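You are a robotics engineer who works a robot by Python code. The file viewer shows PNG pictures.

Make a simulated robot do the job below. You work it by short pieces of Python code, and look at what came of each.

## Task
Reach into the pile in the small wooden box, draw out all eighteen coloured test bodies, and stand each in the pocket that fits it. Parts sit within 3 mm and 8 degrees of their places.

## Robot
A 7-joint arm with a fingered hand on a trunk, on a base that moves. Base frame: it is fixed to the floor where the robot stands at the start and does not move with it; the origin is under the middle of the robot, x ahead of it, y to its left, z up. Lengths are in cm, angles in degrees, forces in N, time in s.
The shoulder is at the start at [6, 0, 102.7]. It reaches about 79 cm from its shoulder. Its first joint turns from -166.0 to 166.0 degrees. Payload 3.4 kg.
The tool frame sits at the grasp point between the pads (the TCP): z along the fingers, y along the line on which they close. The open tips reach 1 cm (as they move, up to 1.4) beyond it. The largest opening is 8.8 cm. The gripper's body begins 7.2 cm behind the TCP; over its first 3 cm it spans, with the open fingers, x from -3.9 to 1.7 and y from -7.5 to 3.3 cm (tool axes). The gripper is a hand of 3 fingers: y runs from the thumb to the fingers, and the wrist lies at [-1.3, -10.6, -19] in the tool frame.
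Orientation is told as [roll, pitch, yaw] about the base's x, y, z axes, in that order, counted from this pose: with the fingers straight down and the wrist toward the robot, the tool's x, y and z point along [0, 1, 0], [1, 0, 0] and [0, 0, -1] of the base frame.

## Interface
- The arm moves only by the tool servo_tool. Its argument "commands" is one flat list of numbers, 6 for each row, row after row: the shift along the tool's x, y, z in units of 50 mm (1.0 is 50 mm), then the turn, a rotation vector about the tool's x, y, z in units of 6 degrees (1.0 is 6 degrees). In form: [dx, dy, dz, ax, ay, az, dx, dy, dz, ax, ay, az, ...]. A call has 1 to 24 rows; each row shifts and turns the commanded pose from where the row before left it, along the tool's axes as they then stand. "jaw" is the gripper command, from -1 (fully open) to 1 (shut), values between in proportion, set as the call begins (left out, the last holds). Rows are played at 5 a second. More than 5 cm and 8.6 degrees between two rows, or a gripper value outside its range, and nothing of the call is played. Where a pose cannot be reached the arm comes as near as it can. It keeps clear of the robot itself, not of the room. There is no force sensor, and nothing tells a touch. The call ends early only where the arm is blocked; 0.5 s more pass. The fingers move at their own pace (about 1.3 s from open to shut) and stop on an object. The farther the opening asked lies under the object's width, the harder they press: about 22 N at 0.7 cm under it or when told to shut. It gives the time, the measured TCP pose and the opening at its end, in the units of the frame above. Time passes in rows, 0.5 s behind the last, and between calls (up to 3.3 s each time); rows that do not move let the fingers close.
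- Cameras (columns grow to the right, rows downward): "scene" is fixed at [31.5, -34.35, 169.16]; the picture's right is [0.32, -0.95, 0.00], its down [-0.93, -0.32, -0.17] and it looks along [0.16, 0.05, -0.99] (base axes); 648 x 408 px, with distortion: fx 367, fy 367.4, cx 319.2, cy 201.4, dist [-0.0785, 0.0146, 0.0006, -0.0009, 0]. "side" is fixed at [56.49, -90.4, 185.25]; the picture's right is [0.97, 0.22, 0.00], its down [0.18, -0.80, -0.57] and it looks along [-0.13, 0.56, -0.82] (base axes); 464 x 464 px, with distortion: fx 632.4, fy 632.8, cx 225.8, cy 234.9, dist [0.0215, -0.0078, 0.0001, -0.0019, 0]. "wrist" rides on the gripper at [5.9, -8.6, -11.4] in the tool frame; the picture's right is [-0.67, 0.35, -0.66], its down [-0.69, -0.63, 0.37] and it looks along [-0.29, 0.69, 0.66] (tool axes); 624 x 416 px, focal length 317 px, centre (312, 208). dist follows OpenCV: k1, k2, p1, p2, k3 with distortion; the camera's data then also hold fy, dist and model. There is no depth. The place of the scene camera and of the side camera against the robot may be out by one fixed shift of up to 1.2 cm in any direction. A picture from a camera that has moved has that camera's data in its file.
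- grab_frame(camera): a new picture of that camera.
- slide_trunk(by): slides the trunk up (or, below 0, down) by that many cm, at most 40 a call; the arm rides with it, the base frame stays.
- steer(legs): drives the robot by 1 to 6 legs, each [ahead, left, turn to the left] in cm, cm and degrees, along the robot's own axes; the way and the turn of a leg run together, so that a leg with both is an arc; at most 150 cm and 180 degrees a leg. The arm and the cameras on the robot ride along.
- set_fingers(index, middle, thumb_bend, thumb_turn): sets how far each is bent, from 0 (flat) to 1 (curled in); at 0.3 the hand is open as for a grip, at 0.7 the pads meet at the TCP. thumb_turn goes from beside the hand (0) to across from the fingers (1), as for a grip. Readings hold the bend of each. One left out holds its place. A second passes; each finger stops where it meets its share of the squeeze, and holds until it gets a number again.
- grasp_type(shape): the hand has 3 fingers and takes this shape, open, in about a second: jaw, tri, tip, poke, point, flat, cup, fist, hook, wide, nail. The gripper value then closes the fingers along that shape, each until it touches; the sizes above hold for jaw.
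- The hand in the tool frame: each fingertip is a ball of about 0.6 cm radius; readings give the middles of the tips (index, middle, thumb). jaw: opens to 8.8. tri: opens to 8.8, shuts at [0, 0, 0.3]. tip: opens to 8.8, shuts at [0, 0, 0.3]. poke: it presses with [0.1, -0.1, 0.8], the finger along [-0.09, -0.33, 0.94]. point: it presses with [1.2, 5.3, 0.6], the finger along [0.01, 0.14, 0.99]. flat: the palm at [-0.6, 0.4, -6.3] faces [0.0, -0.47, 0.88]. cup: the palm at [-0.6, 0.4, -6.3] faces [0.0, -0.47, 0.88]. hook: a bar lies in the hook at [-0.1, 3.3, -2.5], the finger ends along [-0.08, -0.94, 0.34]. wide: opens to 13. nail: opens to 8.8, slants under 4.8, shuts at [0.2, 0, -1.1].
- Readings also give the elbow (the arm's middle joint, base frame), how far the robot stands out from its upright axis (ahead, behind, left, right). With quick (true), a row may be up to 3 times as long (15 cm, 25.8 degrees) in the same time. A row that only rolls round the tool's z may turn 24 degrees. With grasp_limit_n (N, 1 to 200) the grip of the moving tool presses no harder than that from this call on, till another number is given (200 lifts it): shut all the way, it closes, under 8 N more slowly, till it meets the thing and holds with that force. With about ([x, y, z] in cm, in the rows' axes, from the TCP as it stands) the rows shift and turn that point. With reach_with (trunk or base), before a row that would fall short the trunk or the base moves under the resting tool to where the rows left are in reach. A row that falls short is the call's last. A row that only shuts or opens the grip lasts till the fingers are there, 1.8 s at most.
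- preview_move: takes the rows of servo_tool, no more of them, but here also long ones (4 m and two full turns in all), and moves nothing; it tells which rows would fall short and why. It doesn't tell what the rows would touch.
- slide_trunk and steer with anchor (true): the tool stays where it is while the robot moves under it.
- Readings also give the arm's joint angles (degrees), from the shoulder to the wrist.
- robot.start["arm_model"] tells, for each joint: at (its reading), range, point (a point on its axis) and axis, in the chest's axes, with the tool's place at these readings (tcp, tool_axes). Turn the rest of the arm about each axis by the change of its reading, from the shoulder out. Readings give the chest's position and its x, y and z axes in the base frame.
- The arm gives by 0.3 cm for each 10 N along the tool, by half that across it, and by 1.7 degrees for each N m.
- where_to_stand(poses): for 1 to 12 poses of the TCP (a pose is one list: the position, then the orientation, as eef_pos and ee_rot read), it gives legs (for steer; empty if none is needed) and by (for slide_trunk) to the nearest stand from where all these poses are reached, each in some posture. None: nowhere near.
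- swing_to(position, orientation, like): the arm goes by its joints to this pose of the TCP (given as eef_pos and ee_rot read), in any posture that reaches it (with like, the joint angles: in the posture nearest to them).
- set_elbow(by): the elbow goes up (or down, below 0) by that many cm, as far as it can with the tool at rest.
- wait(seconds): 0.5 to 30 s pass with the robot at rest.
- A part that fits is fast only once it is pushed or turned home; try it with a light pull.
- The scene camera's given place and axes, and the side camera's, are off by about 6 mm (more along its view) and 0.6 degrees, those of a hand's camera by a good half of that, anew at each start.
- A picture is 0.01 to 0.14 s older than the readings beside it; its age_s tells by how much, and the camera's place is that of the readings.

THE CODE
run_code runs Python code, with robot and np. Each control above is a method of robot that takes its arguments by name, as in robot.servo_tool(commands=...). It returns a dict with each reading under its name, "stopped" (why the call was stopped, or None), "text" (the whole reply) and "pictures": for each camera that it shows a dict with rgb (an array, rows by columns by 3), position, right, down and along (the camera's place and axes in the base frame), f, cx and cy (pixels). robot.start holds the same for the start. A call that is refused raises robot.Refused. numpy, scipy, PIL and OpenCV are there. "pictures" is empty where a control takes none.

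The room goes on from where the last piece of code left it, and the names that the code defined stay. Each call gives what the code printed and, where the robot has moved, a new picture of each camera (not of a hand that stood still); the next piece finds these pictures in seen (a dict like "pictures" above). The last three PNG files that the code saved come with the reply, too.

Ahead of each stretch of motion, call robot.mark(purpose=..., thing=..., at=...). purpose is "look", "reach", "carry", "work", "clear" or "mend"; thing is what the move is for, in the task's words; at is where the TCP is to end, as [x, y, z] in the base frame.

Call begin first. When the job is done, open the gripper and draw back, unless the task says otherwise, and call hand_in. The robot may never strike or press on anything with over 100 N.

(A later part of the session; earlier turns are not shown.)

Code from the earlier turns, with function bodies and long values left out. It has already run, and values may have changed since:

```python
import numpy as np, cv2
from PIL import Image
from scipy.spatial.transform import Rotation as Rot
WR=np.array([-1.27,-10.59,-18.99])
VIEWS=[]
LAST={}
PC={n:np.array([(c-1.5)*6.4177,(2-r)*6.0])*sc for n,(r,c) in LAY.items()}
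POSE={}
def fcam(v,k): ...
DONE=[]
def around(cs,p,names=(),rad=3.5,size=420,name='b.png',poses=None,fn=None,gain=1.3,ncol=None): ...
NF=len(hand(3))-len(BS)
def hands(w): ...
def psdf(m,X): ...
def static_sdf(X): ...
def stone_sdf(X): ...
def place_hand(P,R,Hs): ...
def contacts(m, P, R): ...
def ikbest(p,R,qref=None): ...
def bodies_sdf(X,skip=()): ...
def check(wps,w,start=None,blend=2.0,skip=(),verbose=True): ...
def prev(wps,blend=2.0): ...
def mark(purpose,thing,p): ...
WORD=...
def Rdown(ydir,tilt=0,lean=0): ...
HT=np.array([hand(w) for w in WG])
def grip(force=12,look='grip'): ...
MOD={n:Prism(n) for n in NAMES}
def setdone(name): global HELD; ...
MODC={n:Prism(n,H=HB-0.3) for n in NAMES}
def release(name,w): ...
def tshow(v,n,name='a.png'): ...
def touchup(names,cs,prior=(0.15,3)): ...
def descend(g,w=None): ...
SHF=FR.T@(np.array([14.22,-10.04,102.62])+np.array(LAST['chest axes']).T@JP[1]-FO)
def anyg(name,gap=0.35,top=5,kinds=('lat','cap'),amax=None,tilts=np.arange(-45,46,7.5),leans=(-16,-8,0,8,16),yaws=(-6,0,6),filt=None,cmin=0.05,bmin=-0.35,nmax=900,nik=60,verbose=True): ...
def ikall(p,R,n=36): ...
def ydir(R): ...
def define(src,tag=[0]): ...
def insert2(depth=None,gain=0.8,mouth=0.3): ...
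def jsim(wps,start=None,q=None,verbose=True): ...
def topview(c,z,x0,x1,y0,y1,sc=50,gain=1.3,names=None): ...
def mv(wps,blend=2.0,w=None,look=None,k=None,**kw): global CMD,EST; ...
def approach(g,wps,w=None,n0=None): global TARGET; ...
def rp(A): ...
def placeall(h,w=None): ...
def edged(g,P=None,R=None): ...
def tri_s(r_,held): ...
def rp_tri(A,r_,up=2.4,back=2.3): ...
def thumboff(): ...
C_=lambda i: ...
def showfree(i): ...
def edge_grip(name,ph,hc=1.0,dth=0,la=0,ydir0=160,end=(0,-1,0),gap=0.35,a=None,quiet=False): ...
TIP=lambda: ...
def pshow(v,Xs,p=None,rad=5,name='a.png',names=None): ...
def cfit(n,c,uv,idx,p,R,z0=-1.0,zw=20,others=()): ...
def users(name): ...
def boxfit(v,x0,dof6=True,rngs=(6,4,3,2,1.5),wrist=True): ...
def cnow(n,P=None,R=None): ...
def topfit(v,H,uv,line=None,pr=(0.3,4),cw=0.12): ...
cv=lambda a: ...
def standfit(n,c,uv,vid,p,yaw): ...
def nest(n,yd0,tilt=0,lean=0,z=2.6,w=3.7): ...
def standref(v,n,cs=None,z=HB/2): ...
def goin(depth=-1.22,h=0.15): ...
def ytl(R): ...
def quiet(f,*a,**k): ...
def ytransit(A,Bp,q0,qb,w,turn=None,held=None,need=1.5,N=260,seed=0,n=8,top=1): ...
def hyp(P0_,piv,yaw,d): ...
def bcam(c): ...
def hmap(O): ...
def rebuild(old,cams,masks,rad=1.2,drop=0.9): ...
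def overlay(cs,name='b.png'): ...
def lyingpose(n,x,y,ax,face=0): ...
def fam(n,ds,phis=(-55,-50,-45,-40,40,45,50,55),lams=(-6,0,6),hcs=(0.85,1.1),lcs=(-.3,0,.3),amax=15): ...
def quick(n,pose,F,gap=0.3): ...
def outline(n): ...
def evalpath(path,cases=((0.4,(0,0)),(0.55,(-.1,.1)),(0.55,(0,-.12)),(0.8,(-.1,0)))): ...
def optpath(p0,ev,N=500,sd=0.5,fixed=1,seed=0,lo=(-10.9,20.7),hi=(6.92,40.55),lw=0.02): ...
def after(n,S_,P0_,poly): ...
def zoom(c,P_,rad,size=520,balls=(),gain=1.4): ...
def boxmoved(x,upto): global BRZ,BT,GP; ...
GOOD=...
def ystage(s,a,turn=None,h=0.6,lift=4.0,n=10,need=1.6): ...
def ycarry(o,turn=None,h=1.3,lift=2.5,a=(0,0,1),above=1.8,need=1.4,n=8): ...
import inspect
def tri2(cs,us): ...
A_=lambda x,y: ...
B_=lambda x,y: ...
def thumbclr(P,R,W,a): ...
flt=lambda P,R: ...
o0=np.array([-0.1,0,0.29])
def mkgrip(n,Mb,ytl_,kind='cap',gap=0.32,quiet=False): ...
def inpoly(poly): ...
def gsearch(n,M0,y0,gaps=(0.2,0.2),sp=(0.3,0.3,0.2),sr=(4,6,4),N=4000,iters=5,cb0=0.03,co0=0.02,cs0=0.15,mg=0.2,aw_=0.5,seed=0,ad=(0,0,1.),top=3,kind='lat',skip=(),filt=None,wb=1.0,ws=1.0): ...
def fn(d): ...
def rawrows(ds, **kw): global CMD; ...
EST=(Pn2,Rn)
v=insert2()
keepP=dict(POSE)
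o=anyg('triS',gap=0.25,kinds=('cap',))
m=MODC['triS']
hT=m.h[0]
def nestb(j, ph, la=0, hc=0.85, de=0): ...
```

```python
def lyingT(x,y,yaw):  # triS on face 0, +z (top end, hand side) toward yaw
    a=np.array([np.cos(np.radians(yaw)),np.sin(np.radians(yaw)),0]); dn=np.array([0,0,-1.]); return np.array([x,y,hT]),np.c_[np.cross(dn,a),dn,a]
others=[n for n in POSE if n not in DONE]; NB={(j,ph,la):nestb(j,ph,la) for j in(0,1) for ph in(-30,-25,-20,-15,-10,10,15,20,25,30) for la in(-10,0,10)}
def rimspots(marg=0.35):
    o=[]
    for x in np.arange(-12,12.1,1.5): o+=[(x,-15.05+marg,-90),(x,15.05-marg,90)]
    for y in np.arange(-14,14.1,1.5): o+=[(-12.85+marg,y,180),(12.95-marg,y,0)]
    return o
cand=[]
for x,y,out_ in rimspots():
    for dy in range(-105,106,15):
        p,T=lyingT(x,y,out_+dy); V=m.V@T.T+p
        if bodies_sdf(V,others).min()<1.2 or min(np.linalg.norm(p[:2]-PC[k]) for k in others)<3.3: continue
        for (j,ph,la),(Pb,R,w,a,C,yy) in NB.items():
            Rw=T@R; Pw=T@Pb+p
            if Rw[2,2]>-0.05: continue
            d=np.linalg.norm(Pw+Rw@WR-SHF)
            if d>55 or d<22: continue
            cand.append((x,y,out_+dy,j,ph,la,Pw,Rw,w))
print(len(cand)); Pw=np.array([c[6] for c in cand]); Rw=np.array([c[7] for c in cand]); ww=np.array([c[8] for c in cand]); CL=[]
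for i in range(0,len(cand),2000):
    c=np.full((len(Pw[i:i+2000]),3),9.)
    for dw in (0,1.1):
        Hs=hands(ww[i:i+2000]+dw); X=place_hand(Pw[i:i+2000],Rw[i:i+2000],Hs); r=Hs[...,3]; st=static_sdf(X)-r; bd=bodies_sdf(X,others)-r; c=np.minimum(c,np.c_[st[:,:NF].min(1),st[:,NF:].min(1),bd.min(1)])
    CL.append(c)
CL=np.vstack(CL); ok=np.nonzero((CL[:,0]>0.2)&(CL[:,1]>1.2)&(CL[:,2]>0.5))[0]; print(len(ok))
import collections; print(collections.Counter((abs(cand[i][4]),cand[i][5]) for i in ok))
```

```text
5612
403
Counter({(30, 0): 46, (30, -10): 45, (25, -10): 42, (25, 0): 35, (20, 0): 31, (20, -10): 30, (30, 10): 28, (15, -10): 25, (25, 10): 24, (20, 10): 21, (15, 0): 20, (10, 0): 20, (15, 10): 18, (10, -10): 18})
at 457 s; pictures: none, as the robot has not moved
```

```python
good_=[]
for i in ok:
    x,y,yw,j,ph,la,P_,R_,w_=cand[i]
    if abs(ph)>20: continue
    qs,cq=ikall(P_,R_,36)
    if len(qs): k=cq.argmin(); good_.append((cq[k],i,qs[k]))
print(len(good_)); 
for c_,i,q_ in sorted(good_,key=lambda a:(cand[a[1]][:3],a[0])):
    x,y,yw,j,ph,la,P_,R_,w_=cand[i]
    if c_<40 and la<=0: print((round(x,1),round(y,1),yw),j,ph,la,'elev %.0f'%np.degrees(np.arcsin(-R_[2,2])),'ydir %.0f'%ydir(R_),CL[i].round(2),round(c_),q_.round().astype(int).tolist())
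```

```text
20 -10 elev 22 ydir -25 [0.3  3.37 1.47] 29 [55, 66, 3, 68, 62, 64, -28]
(np.float64(6.0), -14.7, -105) 1 -15 -10 elev 18 ydir -26 [0.35 2.85 1.48] 31 [55, 67, 3, 68, 66, 66, -28]
(np.float64(6.0), -14.7, -105) 1 -10 -10 elev 14 ydir -26 [0.27 2.31 1.53] 34 [56, 69, 2, 68, 70, 68, -27]
(np.float64(7.5), -14.7, -165) 1 -20 0 elev 17 ydir -75 [0.27 1.42 0.54] 3 [48, 47, 4, 113, 138, 39, -62]
(np.float64(7.5), -14.7, -150) 1 -20 0 elev 17 ydir -60 [0.45 2.73 1.27] 2 [47, 51, -3, 103, 110, 46, -44]
(np.float64(7.5), -14.7, -150) 1 -15 0 elev 13 ydir -60 [0.36 2.21 1.14] 3 [46, 53, -4, 104, 117, 51, -46]
(np.float64(7.5), -14.7, -150) 1 -15 -10 elev 18 ydir -71 [0.38 1.67 0.68] 3 [50, 48, 5, 111, 134, 41, -64]
(np.float64(7.5), -14.7, -150) 1 -20 -10 elev 22 ydir -70 [0.44 2.42 0.84] 5 [39, 47, -7, 110, 130, 41, -56]
(np.float64(7.5), -14.7, -150) 1 -10 0 elev 9 ydir -60 [0.31 1.61 1.01] 6 [45, 55, -6, 105, 122, 56, -48]
(np.float64(7.5), -14.7, -135) 1 -20 -10 elev 22 ydir -55 [0.53 3.37 1.5 ] 0 [49, 51, 0, 99, 101, 43, -45]
(np.float64(7.5), -14.7, -135) 1 -15 -10 elev 18 ydir -56 [0.47 2.85 1.41] 1 [49, 53, -1, 100, 107, 47, -46]
(np.float64(7.5), -14.7, -135) 1 -10 -10 elev 14 ydir -56 [0.38 2.31 1.34] 3 [48, 54, -3, 101, 112, 51, -47]
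(np.float64(7.5), -14.7, -135) 1 -20 0 elev 17 ydir -45 [0.49 2.73 1.93] 12 [56, 58, 5, 88, 82, 49, -32]
(np.float64(7.5), -14.7, -135) 1 -15 0 elev 13 ydir -45 [0.44 2.21 1.88] 13 [55, 59, 3, 89, 89, 53, -35]
(np.float64(7.5), -14.7, -135) 1 -10 0 elev 9 ydir -45 [0.39 1.68 1.81] 15 [55, 60, 2, 90, 95, 56, -37]
(np.float64(7.5), -14.7, -120) 1 -20 -10 elev 22 ydir -40 [0.52 3.37 2.09] 13 [48, 58, -4, 84, 83, 55, -34]
(np.float64(7.5), -14.7, -120) 1 -15 -10 elev 18 ydir -41 [0.46 2.85 2.05] 16 [48, 60, -5, 84, 88, 58, -35]
(np.float64(7.5), -14.7, -120) 1 -10 -10 elev 14 ydir -41 [0.37 2.31 2.04] 19 [57, 61, 5, 85, 84, 54, -35]
(np.float64(7.5), -14.7, -120) 1 -20 0 elev 17 ydir -30 [0.49 2.73 2.53] 29 [54, 67, 2, 69, 67, 63, -23]
(np.float64(7.5), -14.7, -120) 1 -15 0 elev 13 ydir -30 [0.44 2.21 2.52] 31 [54, 68, 1, 70, 73, 65, -25]
(np.float64(7.5), -14.7, -120) 1 -10 0 elev 9 ydir -30 [0.38 1.68 2.49] 33 [54, 69, 0, 71, 78, 67, -26]
(np.float64(7.5), -14.7, -105) 1 -20 -10 elev 22 ydir -25 [0.3  3.37 2.61] 34 [54, 68, 4, 64, 61, 64, -25]
(np.float64(7.5), -14.7, -105) 1 -15 -10 elev 18 ydir -26 [0.35 2.85 2.6 ] 36 [54, 69, 4, 64, 65, 65, -25]
(np.float64(7.5), -14.7, -105) 1 -10 -10 elev 14 ydir -26 [0.27 2.31 2.62] 39 [55, 71, 3, 64, 69, 67, -25]
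(np.float64(9.0), -14.7, -150) 1 -20 0 elev 17 ydir -60 [0.45 2.73 2.01] 1 [46, 52, -2, 100, 110, 44, -43]
(np.float64(9.0), -14.7, -150) 1 -15 0 elev 13 ydir -60 [0.36 2.21 1.79] 2 [45, 54, -3, 101, 117, 49, -45]
(np.float64(9.0), -14.7, -150) 1 -20 -10 elev 22 ydir -70 [0.44 2.42 1.49] 4 [39, 48, -5, 107, 130, 39, -55]
(np.float64(9.0), -14.7, -150) 1 -15 -10 elev 18 ydir -71 [0.38 1.67 0.96] 4 [49, 49, 6, 108, 134, 39, -63]
(np.float64(9.0), -14.7, -150) 1 -10 0 elev 9 ydir -60 [0.31 1.61 1.49] 7 [44, 55, -5, 102, 123, 54, -47]
(np.float64(9.0), -14.7, -135) 1 -20 -10 elev 22 ydir -55 [0.53 3.37 2.36] 1 [49, 53, 1, 96, 100, 42, -43]
(np.float64(9.0), -14.7, -135) 1 -15 -10 elev 18 ydir -56 [0.47 2.85 2.2 ] 1 [48, 54, 0, 97, 106, 45, -45]
(np.float64(9.0), -14.7, -135) 1 -10 -10 elev 14 ydir -56 [0.38 2.31 2.05] 5 [47, 55, -2, 98, 112, 49, -46]
(np.float64(9.0), -14.7, -135) 1 -20 0 elev 17 ydir -45 [0.49 2.73 3.8 ] 15 [55, 59, 6, 85, 82, 48, -30]
(np.float64(9.0), -14.7, -135) 1 -15 0 elev 13 ydir -45 [0.44 2.21 3.8 ] 17 [54, 60, 4, 86, 88, 51, -33]
(np.float64(9.0), -14.7, -135) 1 -10 0 elev 9 ydir -45 [0.39 1.68 2.84] 19 [54, 62, 3, 87, 95, 55, -36]
(np.float64(9.0), -14.7, -120) 1 -20 -10 elev 22 ydir -40 [0.52 3.37 3.8 ] 16 [47, 60, -3, 80, 82, 54, -32]
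(np.float64(9.0), -14.7, -120) 1 -15 -10 elev 18 ydir -41 [0.46 2.85 3.8 ] 19 [48, 61, -4, 81, 87, 56, -33]
(np.float64(9.0), -14.7, -120) 1 -10 -10 elev 14 ydir -41 [0.37 2.31 3.8 ] 22 [48, 62, -5, 82, 92, 59, -33]
(np.float64(9.0), -14.7, -120) 1 -20 0 elev 17 ydir -30 [0.49 2.73 3.8 ] 34 [53, 69, 3, 64, 66, 62, -20]
(np.float64(9.0), -14.7, -120) 1 -15 0 elev 13 ydir -30 [0.44 2.21 3.8 ] 36 [53, 70, 2, 66, 72, 64, -22]
(np.float64(9.0), -14.7, -120) 1 -10 0 elev 9 ydir -30 [0.38 1.68 3.8 ] 38 [53, 71, 1, 67, 77, 66, -23]
(np.float64(10.5), -14.7, -165) 1 -20 -10 elev 22 ydir -85 [0.25 1.35 1.07] 3 [40, 46, 5, 111, -14, -32, 101]
(np.float64(10.5), -14.7, -165) 1 -20 0 elev 17 ydir -75 [0.27 1.42 0.75] 4 [47, 49, 6, 108, 140, 35, -61]
(np.float64(10.5), -14.7, -150) 1 -20 0 elev 17 ydir -60 [0.45 2.73 3.8 ] 1 [46, 53, -1, 97, 110, 42, -41]
(np.float64(10.5), -14.7, -150) 1 -20 -10 elev 22 ydir -70 [0.44 2.42 2.28] 3 [38, 49, -4, 104, 130, 37, -54]
(np.float64(10.5), -14.7, -150) 1 -15 -10 elev 18 ydir -71 [0.38 1.67 0.88] 4 [37, 50, -6, 105, 135, 42, -55]
(np.float64(10.5), -14.7, -150) 1 -15 0 elev 13 ydir -60 [0.36 2.21 3.8 ] 4 [45, 55, -2, 98, 117, 47, -44]
(np.float64(10.5), -14.7, -150) 1 -10 0 elev 9 ydir -60 [0.31 1.61 0.99] 9 [44, 57, -4, 99, 123, 52, -46]
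(np.float64(10.5), -14.7, -135) 1 -20 -10 elev 22 ydir -55 [0.53 3.37 3.8 ] 2 [48, 54, 2, 93, 99, 40, -41]
(np.float64(10.5), -14.7, -135) 1 -15 -10 elev 18 ydir -56 [0.47 2.85 3.8 ] 4 [47, 55, 0, 94, 106, 44, -43]
(np.float64(10.5), -14.7, -135) 1 -10 -10 elev 14 ydir -56 [0.38 2.31 3.8 ] 7 [47, 57, -1, 95, 112, 48, -44]
(np.float64(10.5), -14.7, -135) 1 -20 0 elev 17 ydir -45 [0.49 2.73 3.8 ] 18 [46, 61, -5, 81, 89, 53, -28]
(np.float64(10.5), -14.7, -135) 1 -15 0 elev 13 ydir -45 [0.44 2.21 3.8 ] 20 [53, 62, 5, 83, 88, 50, -31]
(np.float64(10.5), -14.7, -135) 1 -10 0 elev 9 ydir -45 [0.39 1.68 3.8 ] 22 [53, 63, 4, 84, 94, 53, -34]
(np.float64(10.5), -14.7, -120) 1 -20 -10 elev 22 ydir -40 [0.52 3.37 3.8 ] 19 [47, 62, -3, 77, 81, 53, -29]
(np.float64(10.5), -14.7, -120) 1 -15 -10 elev 18 ydir -41 [0.46 2.85 3.8 ] 22 [47, 63, -3, 78, 86, 55, -30]
(np.float64(10.5), -14.7, -120) 1 -10 -10 elev 14 ydir -41 [0.37 2.31 3.8 ] 25 [47, 64, -4, 79, 91, 58, -31]
(np.float64(12.0), -14.7, -165) 1 -20 0 elev 17 ydir -75 [0.27 1.42 0.81] 4 [35, 50, -5, 105, 140, 38, -52]
(np.float64(12.0), -14.7, -165) 1 -20 -10 elev 22 ydir -85 [0.25 1.35 0.73] 4 [39, 47, 5, 108, -13, -30, 100]
(np.float64(12.0), -14.7, -150) 1 -20 -10 elev 22 ydir -70 [0.44 2.42 3.8 ] 2 [38, 50, -3, 101, 130, 35, -53]
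(np.float64(12.0), -14.7, -150) 1 -20 0 elev 17 ydir -60 [0.45 2.73 3.8 ] 3 [45, 55, 0, 94, 109, 41, -39]
(np.float64(12.0), -14.7, -150) 1 -15 -10 elev 18 ydir -71 [0.38 1.67 1.09] 3 [37, 52, -5, 102, 136, 40, -54]
(np.float64(12.0), -14.7, -150) 1 -15 0 elev 13 ydir -60 [0.36 2.21 3.8 ] 6 [44, 56, -1, 95, 116, 45, -42]
(np.float64(12.0), -14.7, -150) 1 -10 0 elev 9 ydir -60 [0.31 1.61 0.96] 10 [43, 58, -3, 96, 123, 50, -45]
(np.float64(12.0), -14.7, -135) 1 -20 -10 elev 22 ydir -55 [0.53 3.37 3.8 ] 6 [47, 56, 2, 89, 98, 39, -38]
(np.float64(12.0), -14.7, -135) 1 -15 -10 elev 18 ydir -56 [0.47 2.85 3.8 ] 7 [46, 57, 1, 91, 105, 42, -41]
(np.float64(12.0), -14.7, -135) 1 -10 -10 elev 14 ydir -56 [0.38 2.31 3.8 ] 9 [46, 58, 0, 92, 111, 46, -43]
(np.float64(12.0), -14.7, -135) 1 -20 0 elev 17 ydir -45 [0.49 2.73 3.8 ] 21 [45, 62, -4, 78, 88, 52, -26]
(np.float64(12.0), -14.7, -135) 1 -15 0 elev 13 ydir -45 [0.44 2.21 3.8 ] 24 [45, 63, -5, 79, 95, 55, -28]
(np.float64(12.0), -14.7, -135) 1 -10 0 elev 9 ydir -45 [0.39 1.68 3.8 ] 26 [52, 65, 4, 81, 94, 52, -32]
(np.float64(12.0), -14.7, -120) 1 -20 -10 elev 22 ydir -40 [0.52 3.37 3.8 ] 22 [46, 64, -2, 73, 79, 52, -26]
(np.float64(12.0), -14.7, -120) 1 -15 -10 elev 18 ydir -41 [0.46 2.85 3.8 ] 25 [46, 65, -2, 74, 85, 54, -28]
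(np.float64(12.0), -14.7, -120) 1 -10 -10 elev 14 ydir -41 [0.37 2.31 3.8 ] 28 [46, 66, -3, 75, 90, 56, -29]
(12.6, np.float64(-14.0), 60) 0 20 -10 elev 22 ydir -20 [0.31 2.77 0.82] 35 [10, 69, 4, 59, -72, 60, 18]
(12.6, np.float64(-12.5), 60) 0 20 -10 elev 22 ydir -20 [0.31 2.77 0.58] 33 [8, 68, 3, 60, -71, 61, 19]
at 457 s; pictures: none, as the robot has not moved
```

```python
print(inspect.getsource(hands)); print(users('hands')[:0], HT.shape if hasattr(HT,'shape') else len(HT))
src=inspect.getsource(gsearch).replace("Hs=hands(W); c=","Hs=handsn(W); c=").replace("NF","(NF+3)").replace("def gsearch","def gsearchn")
def handsn(W):
    H=hands(W); N_=H[:,:3].copy(); N_[...,1]+=np.array([.42,.42,-.42]); N_[...,2]+=0.40; N_[...,3]=0.28; return np.concatenate([H[:,:NF],N_,H[:,NF:]],1)
define(src)
POSE['triS']=(POSE['triS'][0]+[0.03,0.1,-0.03],POSE['triS'][1])
for g_ in o[:3]:
    gg=gsearchn('triS',tobox(g_['P']+g_['R']@o0),ytl(g_['R']),gaps=(0.25,0.2),top=1,ad=(-0.0,0.3,1),kind='cap',cs0=0.1,co0=0.0,sr=(5,8,6),mg=0.2)
```

```text
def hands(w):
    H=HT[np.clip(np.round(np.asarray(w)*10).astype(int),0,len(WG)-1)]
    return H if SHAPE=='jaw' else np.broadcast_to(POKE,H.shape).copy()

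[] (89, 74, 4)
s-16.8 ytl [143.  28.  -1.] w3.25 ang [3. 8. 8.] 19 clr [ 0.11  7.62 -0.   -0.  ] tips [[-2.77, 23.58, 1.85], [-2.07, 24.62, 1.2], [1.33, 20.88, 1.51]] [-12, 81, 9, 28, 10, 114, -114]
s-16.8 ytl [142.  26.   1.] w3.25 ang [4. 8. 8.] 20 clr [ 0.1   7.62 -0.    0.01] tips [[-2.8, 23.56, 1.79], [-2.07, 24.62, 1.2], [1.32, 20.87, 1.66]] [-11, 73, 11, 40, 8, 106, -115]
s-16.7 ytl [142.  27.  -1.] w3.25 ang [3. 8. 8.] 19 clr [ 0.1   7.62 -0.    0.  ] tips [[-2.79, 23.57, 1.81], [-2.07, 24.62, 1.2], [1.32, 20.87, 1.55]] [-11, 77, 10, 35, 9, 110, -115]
at 457 s; pictures: none, as the robot has not moved
```

```python
P0t=POSE['triS']; c0=tobox(P0t[0]); print(c0)
def movedT(yaw,d): return hyp(P0t,c0[:2],yaw,d)
for yaw,d in ((37,(-0.5,0.35)),(47,(-0.6,0.35)),(42,(-0.7,0.45))):
    POSE['triS']=movedT(yaw,d); Vb=tobox(MODC['triS'].V@POSE['triS'][1].T+POSE['triS'][0]); print(yaw,d,Vb.round(1).tolist(),'stone gap',stone_sdf(frombox(Vb+[0,0,0.15])).round(2))
    gg=gsearchn('triS',tobox(POSE['triS'][0]),[-47+yaw,-8,0],gaps=(0.35,0.35),top=1,ad=(0,0.1,1),kind='cap',cs0=0.3,co0=0.05,sr=(4,10,5),mg=0.2)
POSE['triS']=P0t
```

```text
[-0.75 22.23  1.21]
37 (-0.5, 0.35) [[-2.7, 24.1, 0.6], [-3.0, 21.8, 0.4], [-2.9, 22.7, 2.5], [0.6, 23.5, 0.7], [0.2, 21.2, 0.4], [0.3, 22.2, 2.5]] stone gap [0.46 0.23 2.34 0.21 0.43 2.21]
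s-0.0 ytl [-9. -4. -0.] w3.23 ang [0. 0. 0.] 0 clr [0.45 2.49 0.05 0.14] tips [[1.42, 23.02, 0.86], [1.28, 21.62, 0.98], [-3.72, 23.39, 0.87]] [-16, 26, 14, 124, 89, -30, -62]
47 (-0.6, 0.35) [[-3.0, 23.8, 0.6], [-3.0, 21.5, 0.4], [-3.0, 22.4, 2.5], [0.3, 23.8, 0.7], [0.3, 21.5, 0.4], [0.3, 22.5, 2.5]] stone gap [0.46 0.23 2.34 0.18 0.33 2.21]
s-3.8 ytl [ 1. -0. -1.] w3.23 ang [0. 0. 0.] 7 clr [0.31 2.43 0.06 0.13] tips [[1.2, 23.38, 1.15], [1.3, 21.97, 1.17], [-3.93, 22.84, 1.1]] [-6, 24, 18, 129, 69, -22, -53]
42 (-0.7, 0.45) [[-3.0, 24.0, 0.6], [-3.2, 21.7, 0.4], [-3.1, 22.7, 2.5], [0.3, 23.8, 0.7], [0.1, 21.5, 0.4], [0.2, 22.4, 2.5]] stone gap [0.46 0.26 2.35 0.18 0.23 2.21]
s-2.7 ytl [-4. -1. -0.] w3.23 ang [0. 0. 0.] 5 clr [0.3  2.28 0.05 0.14] tips [[1.16, 23.26, 1.1], [1.14, 21.85, 1.14], [-3.99, 23.17, 1.08]] [-10, 24, 17, 127, 78, -25, -56]
at 457 s; pictures: none, as the robot has not moved
```

```python
YAW,DD=37,(-0.5,0.35); p0_,R0t=P0t; out=[]
def carryT(P,R,f): p1,R1=movedT(YAW*f,np.array(DD)*f); Q=R1@R0t.T; return p1+(P-p0_)@Q.T,Q@R
for yd in (43,-137):
    E_=np.array([(yd+dy,t_,l_,ax,z) for dy in (-4,0,4) for t_ in range(-24,25,6) for l_ in range(-15,16,5) for ax in (-0.6,-0.3,0,0.3,0.6) for z in (1.45,1.6,1.75,1.9)])
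    R=Rdown(0,0,0)@Rot.from_euler('ZYX',E_[:,:3]*[-1,1,1],degrees=True).as_matrix(); M=np.c_[p0_[:2]+E_[:,3:4]*R0t[:2,2],E_[:,4]]
    Pb,w,a,C,y=contacts(MODC['triS'],(M-R@o0-p0_)@R0t,R0t.T@R); P=Pb@R0t.T+p0_; k=(a.max(1)<40)&(np.abs(y[:,0]-y[:,1])<0.3); E_,P,R,w,a=[x[k] for x in(E_,P,R,w,a)]; c=np.full((len(P),2),9.)
    for f,dw,up_ in ((0,0.9,0),(0,0.9,1.5),(0.5,0,0),(1,0,0),(1,0.8,0),(1,0.8,1.5)):
        P1,R1=carryT(P,R,f); Hs=handsn(w+dw); X=place_hand(P1+[0,0,up_],R1,Hs); r=Hs[...,3]; c=np.minimum(c,np.c_[(static_sdf(X)-r).min(1),(stone_sdf(X[:,:NF+3])-r[:,:NF+3]).min(1)])
    sc=np.minimum(c[:,0],0.45)*3+np.minimum(c[:,1],0.15)*3-(a.max(1)-30)/20-np.abs(E_[:,3])*0.2+w*0.2
    for j in np.argsort(-sc)[:3]:
        qs,cq=ikall(P[j],R[j],36); out.append((E_[j],P[j],R[j],w[j])); print('%.2f'%sc[j],E_[j],'w%.2f'%w[j],a[j].round(),c[j].round(2),[(qs[i].round().astype(int).tolist(),round(cq[i])) for i in np.argsort(cq)[:2]])
```

```text
-2.55 [ 39.   -18.     0.     0.6    1.75] w1.03 [36. 36. 25.] [-0.93  0.27] [([-27, 21, -5, 131, 10, -13, -32], 18), ([-1, 23, 21, 131, -145, 16, 116], 24)]
-2.58 [ 39.  -18.    0.    0.6   1.6] w1.21 [36. 36. 25.] [-0.92  0.12] [([-26, 22, -5, 131, 10, -13, -32], 17), ([-1, 23, 21, 131, -146, 16, 117], 23)]
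-2.64 [ 39.  -18.    0.    0.6   1.9] w0.86 [36. 36. 25.] [-0.94  0.42] [([-27, 21, -6, 131, 10, -12, -32], 18), ([-1, 22, 21, 131, -145, 16, 116], 24)]
-3.05 [-133.    -18.      5.     -0.6     1.45] w1.37 [29. 29. 31.] [-1.2   0.16] [([-17, 59, 1, 62, -2, 95, 147], 11), ([-23, 59, -10, 62, 6, 96, 142], 18)]
-3.10 [-133.     -6.      5.      0.      1.75] w1.00 [29. 29. 31.] [-1.23  0.48] [([-22, 52, 0, 72, -7, 88, 157], 0), ([-30, 53, -13, 72, 1, 87, 151], 9)]
-3.15 [-133.     0.     5.    -0.3    1.9] w0.82 [29. 29. 31.] [-1.22  0.67] [([-33, 51, -14, 75, -2, 84, 156], 10), ([-41, 54, -26, 75, 7, 84, 150], 18)]
at 457 s; pictures: none, as the robot has not moved
```

```python
E0=np.array([(43+dy,t_,l_,ax,z) for dy in (-8,-4,0) for t_ in range(-36,1,6) for l_ in range(-18,19,6) for ax in (-0.3,0.2,0.7) for z in (1.6,1.8,2.0)]+[(-137+dy,t_,l_,ax,z) for dy in (-8,-4,0) for t_ in range(0,37,6) for l_ in range(-18,19,6) for ax in (-0.3,0.2,0.7) for z in (1.6,1.8,2.0)])
R=Rdown(0,0,0)@Rot.from_euler('ZYX',E0[:,:3]*[-1,1,1],degrees=True).as_matrix(); M=np.c_[p0_[:2]+E0[:,3:4]*R0t[:2,2],E0[:,4]]
Pb,w,a,C,y=contacts(MODC['triS'],(M-R@o0-p0_)@R0t,R0t.T@R); P=Pb@R0t.T+p0_; k=(a.max(1)<46)&(np.abs(y[:,0]-y[:,1])<0.45); E0,Pq,Rq,wq,aq=[x[k] for x in(E0,P,R,w,a)]; print(len(E0))
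def pinchopt(yaw,d):
    global YAW,DD
    YAW,DD=yaw,d; c=np.full((len(Pq),2),9.)
    for f,dw,up_ in ((0,0.8,0),(0,0.8,1.5),(1,0,0),(1,0.6,0),(1,0.6,1.5)):
        P1,R1=carryT(Pq,Rq,f); Hs=handsn(wq+dw); X=place_hand(P1+[0,0,up_],R1,Hs); r=Hs[...,3]; c=np.minimum(c,np.c_[(static_sdf(X)-r).min(1),(stone_sdf(X[:,:NF+3])-r[:,:NF+3]).min(1)])
    sc=np.minimum(c[:,0],0.3)*4+np.minimum(c[:,1],0.1)*3-(aq.max(1)-30)/30; j=sc.argmax(); return j,c[j]
for yaw,d in ((0,(-1.3,0.7)),(10,(-1.0,0.6)),(20,(-0.8,0.6)),(20,(-1.2,0.8)),(28,(-1.0,0.8)),(35,(-1.0,1.0))):
    j,c=pinchopt(yaw,d); POSE['triS']=movedT(yaw,d); Vb=tobox(MODC['triS'].V@POSE['triS'][1].T+POSE['triS'][0]); ed=np.linspace(Vb[0],Vb[3],8)
    print('==',yaw,d,'pinch',E0[j],aq[j].round(),c.round(2),'edge-stone %.2f'%stone_sdf(frombox(ed+[0,0,0.05])).min())
    for y0 in ([-47+yaw,-10,0],[133+yaw,10,0]):
        try: gsearchn('triS',tobox(POSE['triS'][0]),y0,gaps=(0.3,0.3),top=1,ad=(0,0.15,1),kind='cap',cs0=0.25,co0=0.05,sr=(4,10,6),mg=0.2,N=1500,iters=4)
        except Exception as e: print(e)
POSE['triS']=P0t
```

```text
1575
== 0 (-1.3, 0.7) pinch [ 43.  -18.   -6.    0.7   1.6] [30. 30. 30.] [0.31 0.27] edge-stone 0.06
s-21.1 ytl [-36. -28. -11.] w3.42 ang [ 2. 18. 18.] 19 clr [0.25 1.98 0.05 0.03] tips [[0.46, 22.05, 1.11], [-0.19, 21.01, 1.81], [-4.21, 24.33, 0.46]] [-42, 45, -1, 99, 121, -67, -75]
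s-0.7 ytl [134.  29.   0.] w3.23 ang [0. 0. 0.] 1 clr [0.38 2.06 0.21 0.03] tips [[-4.04, 24.51, 1.47], [-3.2, 25.43, 0.8], [-0.24, 21.17, 1.27]] [-5, 74, 22, 44, 2, 104, -104]
== 10 (-1.0, 0.6) pinch [ 39.  -18.   -6.    0.7   1.8] [30. 30. 30.] [0.45 0.46] edge-stone 0.09
s-7.0 ytl [-37. -32.  -2.] w3.24 ang [1. 1. 1.] 8 clr [0.24 2.63 0.02 0.09] tips [[0.78, 22.02, 1.05], [0.14, 21.02, 1.82], [-3.55, 24.64, 1.17]] [-31, 48, 10, 89, 125, -75, -85]
s-0.2 ytl [144.  30.   0.] w3.23 ang [0. 0. 0.] 0 clr [0.6  1.96 0.24 0.04] tips [[-3.99, 24.04, 1.5], [-3.33, 25.08, 0.81], [0.31, 21.38, 1.3]] [-14, 76, 9, 37, 8, 110, -114]
== 20 (-0.8, 0.6) pinch [ 35.  -30.   -6.    0.7   1.6] [31. 31. 30.] [0.45 0.18] edge-stone 0.19
s-5.3 ytl [-26. -16.  -3.] w3.24 ang [3. 3. 3.] 8 clr [0.31 2.56 0.06 0.09] tips [[1.08, 22.49, 1.08], [0.56, 21.24, 1.49], [-3.66, 24.24, 0.94]] [-33, 34, 4, 111, 115, -50, -71]
s-0.4 ytl [153.  25.   1.] w3.24 ang [0. 0. 0.] 0 clr [1.01 1.75 0.15 0.05] tips [[-4.0, 23.57, 1.38], [-3.5, 24.75, 0.8], [0.7, 21.71, 1.24]] [-15, 72, 9, 44, 4, 106, -124]
== 20 (-1.2, 0.8) pinch [ 39.  -30.   -6.    0.7   1.6] [31. 31. 29.] [0.4  0.18] edge-stone 0.19
s-6.3 ytl [-27. -11.  -5.] w3.25 ang [4. 4. 4.] 8 clr [0.3  2.08 0.07 0.13] tips [[0.68, 22.67, 1.13], [0.13, 21.41, 1.44], [-4.05, 24.47, 0.83]] [-32, 32, 6, 115, 109, -48, -63]
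s-0.3 ytl [154.  27.   0.] w3.23 ang [0. 0. 0.] 0 clr [0.96 1.47 0.14 0.05] tips [[-4.37, 23.8, 1.43], [-3.89, 24.97, 0.8], [0.33, 21.97, 1.24]] [-16, 73, 8, 41, 4, 109, -123]
== 28 (-1.0, 0.8) pinch [ 39.  -30.    0.    0.7   1.8] [36. 36. 25.] [0.34 0.23] edge-stone 0.12
s-4.1 ytl [-18.  -6.  -2.] w3.24 ang [2. 2. 2.] 6 clr [0.41 2.15 0.06 0.09] tips [[0.89, 23.01, 1.1], [0.53, 21.66, 1.27], [-4.05, 24.11, 0.99]] [-23, 28, 11, 122, 98, -38, -61]
s-0.2 ytl [162.  28.   1.] w3.23 ang [0. 0. 0.] 0 clr [0.95 1.5  0.17 0.06] tips [[-4.26, 23.46, 1.44], [-3.94, 24.68, 0.8], [0.65, 22.28, 1.27]] [-19, 74, 6, 39, 1, 111, -128]
== 35 (-1.0, 1.0) pinch [ 35.  -36.    0.    0.7   1.8] [37. 37. 26.] [0.41 0.2 ] edge-stone 0.08
s-6.7 ytl [-11.   2.  -1.] w3.23 ang [1. 1. 1.] 12 clr [0.31 2.05 0.06 0.09] tips [[0.85, 23.48, 1.26], [0.67, 22.08, 1.23], [-4.18, 23.96, 1.13]] [-12, 24, 17, 128, 79, -28, -49]
s-0.4 ytl [168.  20.   1.] w3.24 ang [0. 0. 0.] 0 clr [1.16 1.33 0.07 0.07] tips [[-4.31, 23.27, 1.28], [-4.13, 24.59, 0.82], [0.71, 22.7, 1.18]] [-22, 67, -3, 51, 8, 103, -141]
at 457 s; pictures: none, as the robot has not moved
```

```python
j,c=pinchopt(25,(-0.95,0.7)); print(E0[j],aq[j],c,wq[j]); gp=dict(name='triS',P=Pq[j],R=Rq[j],w=wq[j],gap=0.45,a=np.array([-0.25,0.3,0.92]),T=R0t,pose=P0t,kind='lat')
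for f,dw in ((0,0.9),(0.5,0),(1,0),(1,0.7)):
    P1,R1=carryT(gp['P'],gp['R'],f); Hs=handsn(np.array([gp['w']+dw]))[0]; X=P1+Hs[:,:3]@R1.T; st=static_sdf(X)-Hs[:,3]; bd=bodies_sdf(X[None],('triS',))[0]-Hs[:,3]; print(f,'near %.2f@%d far %.2f@%d bodies %.2f stones %.2f'%(st[:NF+3].min(),st[:NF+3].argmin(),st[NF+3:].min(),NF+st[NF+3:].argmin(),bd.min(),(stone_sdf(X[:NF+3])-Hs[:NF+3,3]).min()),tobox(X[:3]).round(2).tolist(),ikbest(P1,R1)[0].round())
W=3.1; Hs=hands([W])[0]; Xh=EST[0]+Hs[:,:3]@EST[1].T; print('self',(psdf(MOD['rhL'],(Xh-POSE['rhL'][0])@POSE['rhL'][1])-Hs[:,3])[:3].round(2),'others %.2f'%(bodies_sdf(Xh[None],('rhL',))[0]-Hs[:,3]).min())
q=np.array(LAST['joint angles']); up=(EST[0]+[-0.3,-0.3,3.0],EST[1]); pre=(gp['P']+gp['a']*3.8,gp['R'])
mid=ytransit(up,pre,q,np.array([-1,25,24,137,26,-35,-62.]),W,n=12,need=1.5,N=400); wps=[(up[0],up[1],2.0)]+mid
check(wps,W); jsim(wps); prev(wps); print(np.array([np.r_[p_[0],ytl(p_[1])] for p_ in wps]).round(1))
```

```text
[ 35.  -36.   -6.    0.7   1.6] [31.35 31.35 29.5 ] [0.35 0.14] 1.2116543692594823
0 near 0.95@30 far 1.15@43 bodies 3.80 stones 0.16 [[-0.27, 24.13, 1.38], [0.43, 23.24, 2.23], [-2.64, 21.75, 1.36]] [-11.  28.  21. 135.  43. -44. -72.]
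0.5 near 1.05@21 far 1.15@43 bodies 1.90 stones 0.14 [[-1.45, 24.19, 1.34], [-0.58, 23.48, 2.19], [-2.68, 22.05, 1.4]] [ -1.  26.  25. 140.  21. -41. -66.]
1 near 0.37@21 far 1.00@41 bodies 1.71 stones 0.14 [[-2.27, 24.46, 1.34], [-1.26, 23.95, 2.19], [-3.01, 22.09, 1.4]] [-17.  23.   3. 142.  -9. -38. -45.]
1 near 0.35@21 far 1.00@41 bodies 1.68 stones 0.16 [[-2.11, 24.77, 1.37], [-1.1, 24.26, 2.22], [-3.17, 21.78, 1.37]] [-17.  23.   3. 142.  -9. -38. -45.]
self [0.14 0.16 0.56] others 0.64
ytransit cost 75 [  0.3  -0.    9.6  10.3   9.3 -17.   -8.7   1.5] zmax 14.4 [-16.  19.  19. 137.  52. -39. -77.]
{'static': '0.68@0/95 s1', 'bodies': '0.13@5/95 s1', 'stones': '3.44@94/95 s0'}
jsim step 18 travel [123, 56, 44, 28, 185, 42, 208] end [-41, 18, -6, 137, 50, -33, -69] margin 10 |q6|min 22 arm clr 2.0 elbow [-30.  18.  47.]
every row is in reach
[[ -3.9 -12.2   4.8 -35.5  57.1  -6.4]
 [ -1.3  -8.    4.8 -29.3  44.6  -8.6]
 [  1.3  -3.3   4.9 -23.4  32.6 -10.7]
 [  3.5   1.4   5.  -17.4  21.2 -12.4]
 [  5.2   5.9   5.2 -11.5  10.7 -13.8]
 [  6.5  10.    5.6  -5.7   1.3 -14.6]
 [  7.1  13.6   6.4   0.2  -7.  -14.9]
 [  7.1  16.7   7.7   6.  -14.1 -14.5]
 [  6.5  19.3   9.8  11.8 -20.1 -13.6]
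 [  5.3  21.4  12.4  17.6 -25.1 -12.2]
 [  3.7  23.2  14.4  23.4 -29.2 -10.4]
 [  1.7  24.7  13.1  29.2 -32.8  -8.3]
 [ -0.4  26.2   5.3  35.  -36.   -6. ]]
at 457 s; pictures: scene, wrist, side
```

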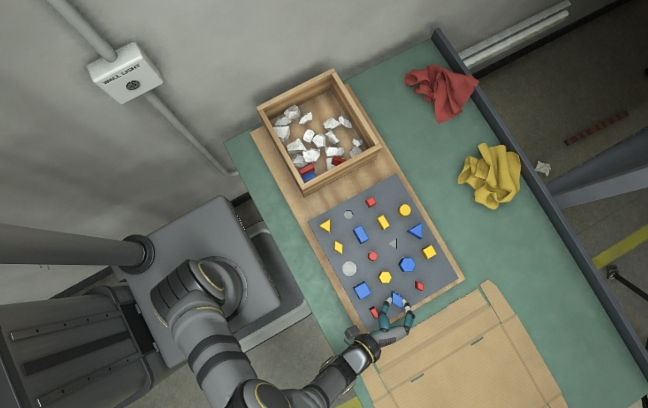

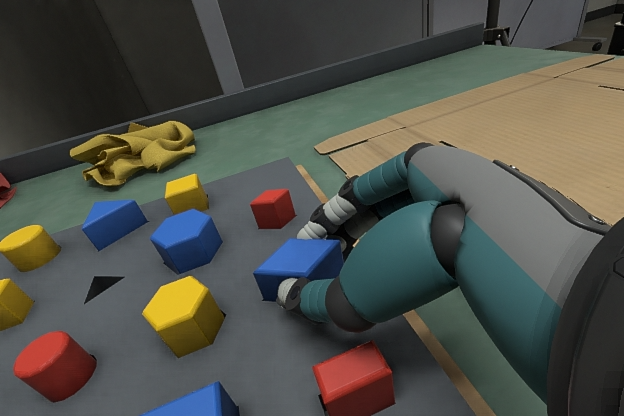

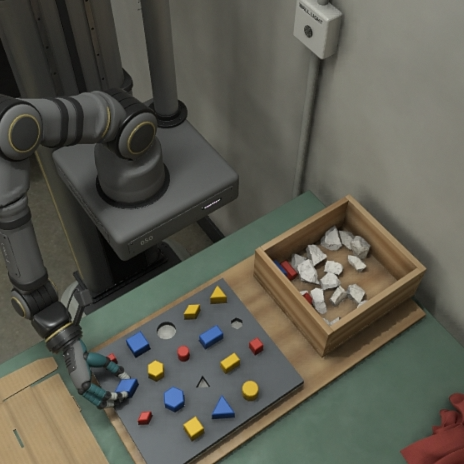

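```python
release('rhL',3.35); wps[0]=(EST[0]+[-0.1,-0.3,3.15],EST[1],2.0); gp['gap']=0.45
v=approach(gp,wps,w=gp['w']+0.9)
if v is not None: tshow(v,'triS'); print(LAST['joint angles'],LAST['fingertips'])
```

```text
open 3.25 458.0
rows 2 t 459.0 at [ -2.5  -10.08   4.75] err [-0.12 -0.11 -0.15] deg 0.32 w 3.28 q [75, 36, 19, 126, -78, -46, 79]
rows 16 t 462.8 at [-0.59 26.47  5.01] err [-0.19  0.26 -0.26] deg 0.11 w 2.06 q [-36, 18, -1, 137, 50, -35, -70]
loc n=63/86 F [-0.65 26.46  4.95] vs reading [-0.02 -0.01 -0.05] sd [0.06 0.09 0.02]
view 189 true-est [-0.06 -0.01 -0.06] true-CMD [-0.26  0.31 -0.26]
tips [[0.47, 1.57, 0.27], [-0.95, 1.73, 0.25], [-0.04, -1.72, 0.36]]
[-36.0, 18.3, -0.7, 136.9, 50.3, -34.9, -70.1] [[0.47, 1.57, 0.27], [-0.95, 1.73, 0.25], [-0.04, -1.72, 0.36]]
at 463 s; pictures: scene, wrist, side, a.png
```

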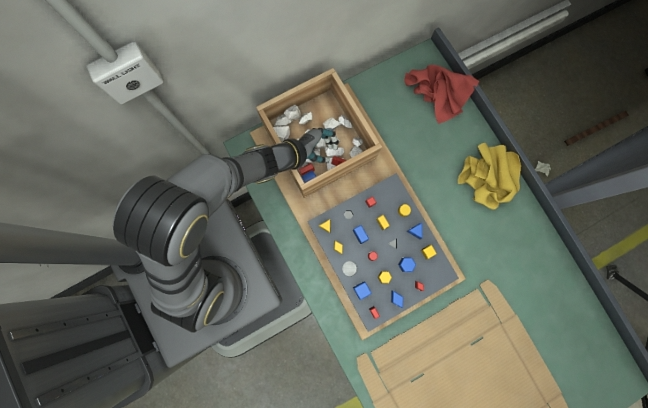

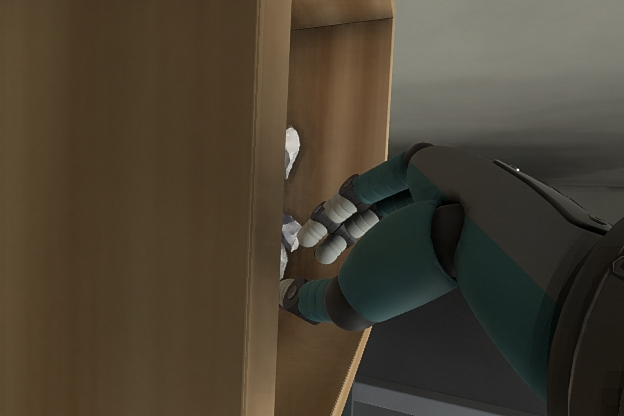

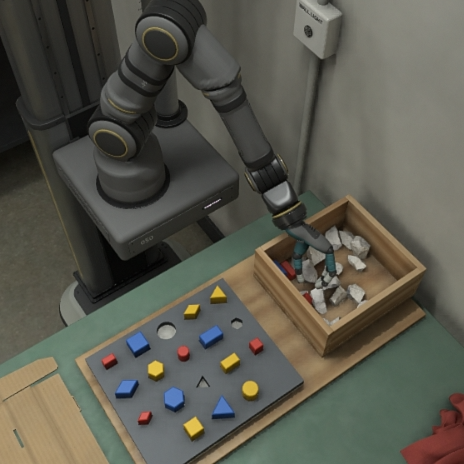

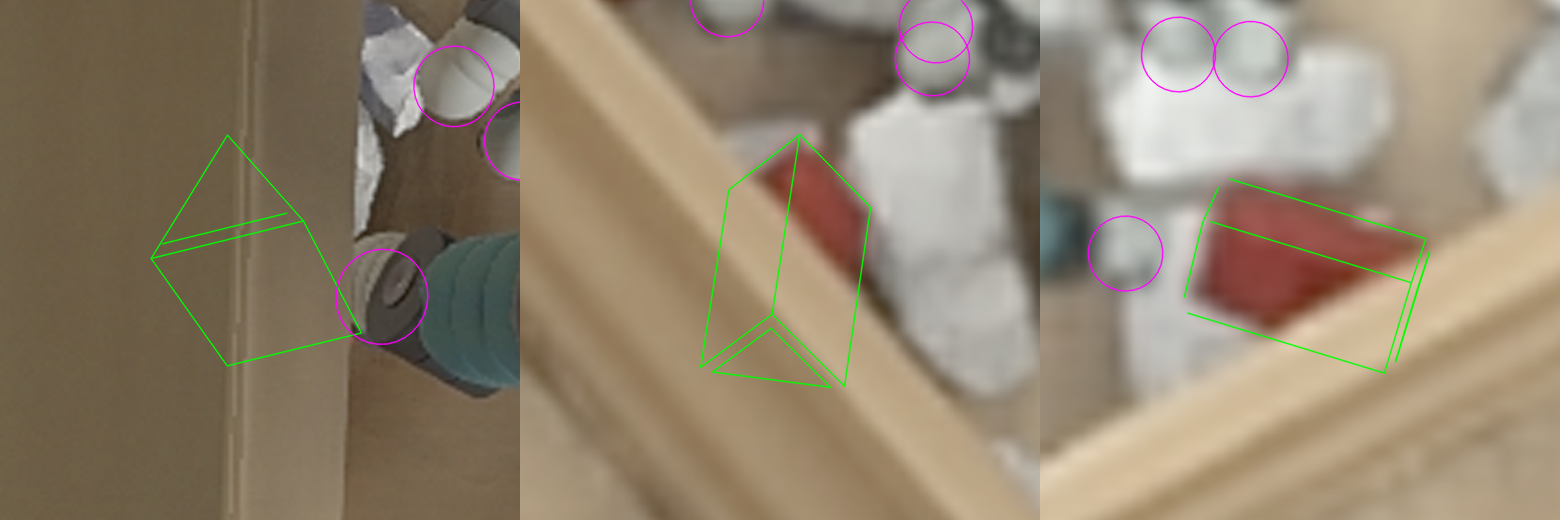

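```python
for f in (0,0.33,0.66,1):
    P1,R1=carryT(gp['P'],gp['R'],f); Hs=hands(np.array([gp['w']]))[0]; X=P1+Hs[:,:3]@R1.T; st=static_sdf(X)-Hs[:,3]; print(f,st[66:].round(1),tobox(X[69]).round(1),tobox(X[72]).round(1),'ring',st[42:66].min().round(2))
around([fcam(v,'side'),fcam(v,'scene')],v['cam'].p,[],7,600,'a.png',fn=lambda d:[d.ball(EST[0]+EST[1]@h_[:3],h_[3]) for h_ in hands([2.])[0][66:]])
```

```text
0 [2.7 4.5 3.8 2.3 3.5 2.5 2.  4.8] [-16.4  26.3   7. ] [-14.4  25.7   9.7] ring 1.15
0.33 [2.7 4.6 3.8 3.1 4.3 3.1 2.4 5.3] [-17.1  24.3   7. ] [-15.1  24.    9.7] ring 1.15
0.66 [2.7 4.6 3.8 3.5 4.1 3.5 2.7 5. ] [-17.5  22.2   7. ] [-15.4  22.2   9.7] ring 1.15
1 [2.7 4.6 3.8 3.6 4.1 3.6 2.8 5. ] [-17.6  20.1   7. ] [-15.5  20.4   9.7] ring 1.15
at 463 s; pictures: a.png
```

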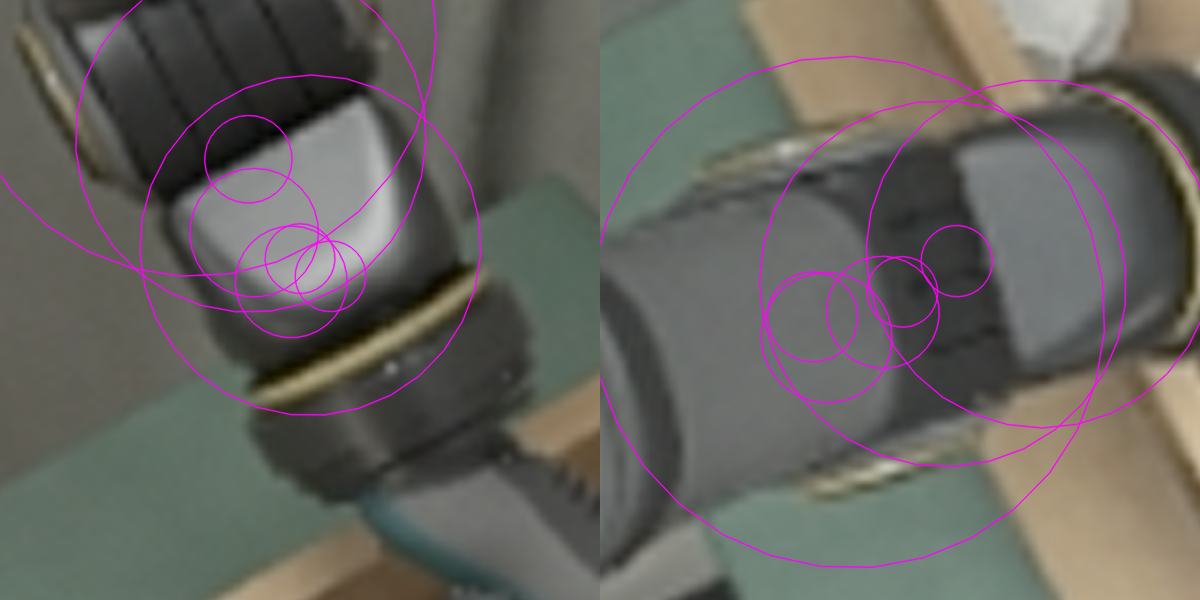

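```python
if 'triS' in GOOD: GOOD.remove('triS')
mark('reach',WORD['triS'],gp['P']); v=descend(gp); cnow('triS'); print(tobox(EST[0]+np.array(v['tips'])@EST[1].T).round(2).tolist())
```

```text
{'static': '1.04@19/20 s2', 'bodies': '3.80@0/20 s68', 'stones': '0.16@19/20 s0'}
rows 4 t 464.2 at [ 0.45 25.11  1.69] err [-0.1   0.04 -0.08] deg 0.24 w 2.06 q [-32, 26, -1, 135, 40, -38, -61]
loc n=0/0 F [ 0.49 25.1   1.72] vs reading [ 0.06 -0.03  0.05] sd [0.18 0.18 0.18]
view 190 true-est [-0.06  0.03 -0.05] true-CMD [-0.14  0.13 -0.13]
off plan [ 0.08 -0.03  0.  ] 0.1 deg
tips [[0.47, 1.57, 0.27], [-0.95, 1.73, 0.25], [-0.04, -1.72, 0.36]]
w 1.27 ang [31. 31. 30.] contacts [[1.51, 26.22, 1.31], [1.84, 25.04, 2.12], [-0.38, 24.2, 1.34]]
[[-0.37, 24.1, 1.36], [0.4, 23.26, 2.23], [-2.67, 21.69, 1.31]]
at 464 s; pictures: scene, wrist, side, a.png
```

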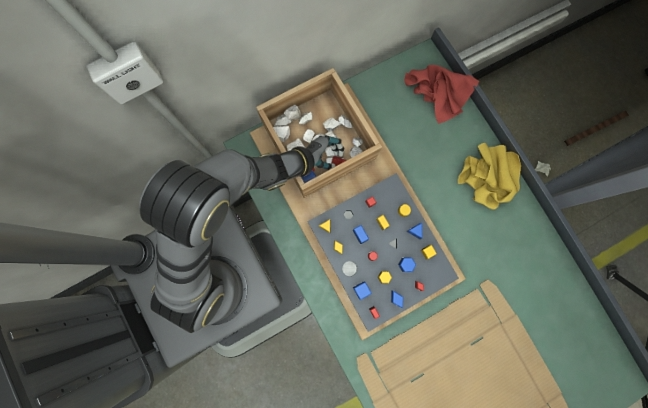

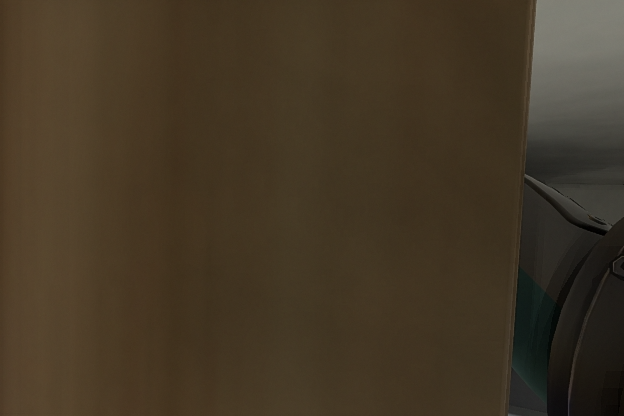

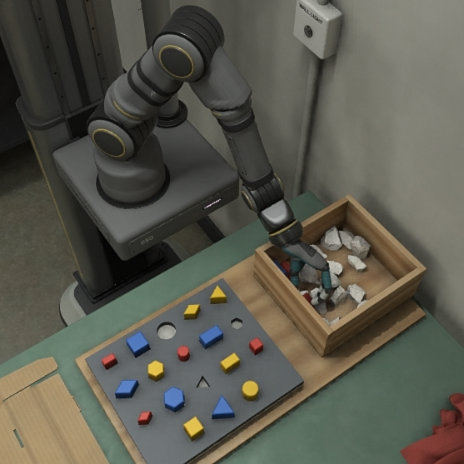

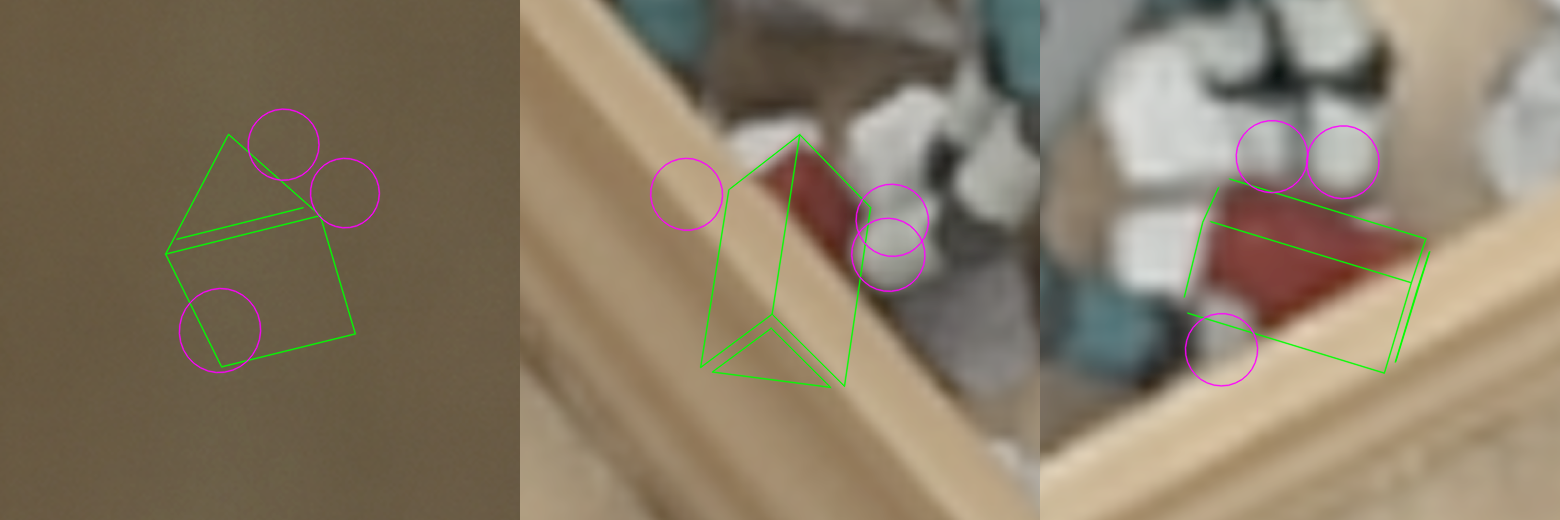

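```python
v=grip(3); Pa,Ra=EST; print(tobox(EST[0]+np.array(v['tips'])@EST[1].T).round(2).tolist())
if LAST['width']>0.7:
    wps=[carryT(Pa,Ra,f)+(0.4,) for f in (0.25,0.5,0.75,1.0)]; wps=[(p_+[0,0,0.06],R_,s_) for p_,R_,s_ in wps]
    mark('work',WORD['triS'],wps[-1][0]); v=mv(wps,blend=0.2,k=1.0,look='dragged triS'); POSE['triS']=movedT(YAW,DD); tshow(v,'triS'); print(LAST['width'])
```

```text
grip t 465.3 w 1.05 [[0.45, 1.34, 0.31], [-0.88, 0.86, 0.24], [0.01, -1.07, 0.31]] [0.63, 0.67, 0.66, 1.0]
loc n=0/0 F [ 0.45 25.12  1.7 ] vs reading [ 0.05 -0.01  0.02] sd [0.18 0.18 0.18]
view 191 true-est [-0.05  0.01 -0.02] true-CMD [-0.19  0.15 -0.15]
[[-0.57, 23.94, 1.3], [-0.36, 22.79, 2.1], [-2.25, 22.16, 1.35]]
rows 4 t 466.9 at [-0.68 25.4   1.7 ] err [ 0.06 -0.01 -0.06] deg 0.40 w 1.01 q [-16, 23, 3, 141, -10, -37, -44]
loc n=18/33 F [-0.74 25.47  1.77] vs reading [-0.03  0.09  0.02] sd [0.18 0.02 0.04]
view 192 true-est [-0.    0.05  0.01] true-CMD [-0.19  0.2  -0.15]
tips [[0.45, 1.34, 0.31], [-0.88, 0.86, 0.24], [0.01, -1.07, 0.31]]
1.01
at 467 s; pictures: scene, wrist, side, a.png
```

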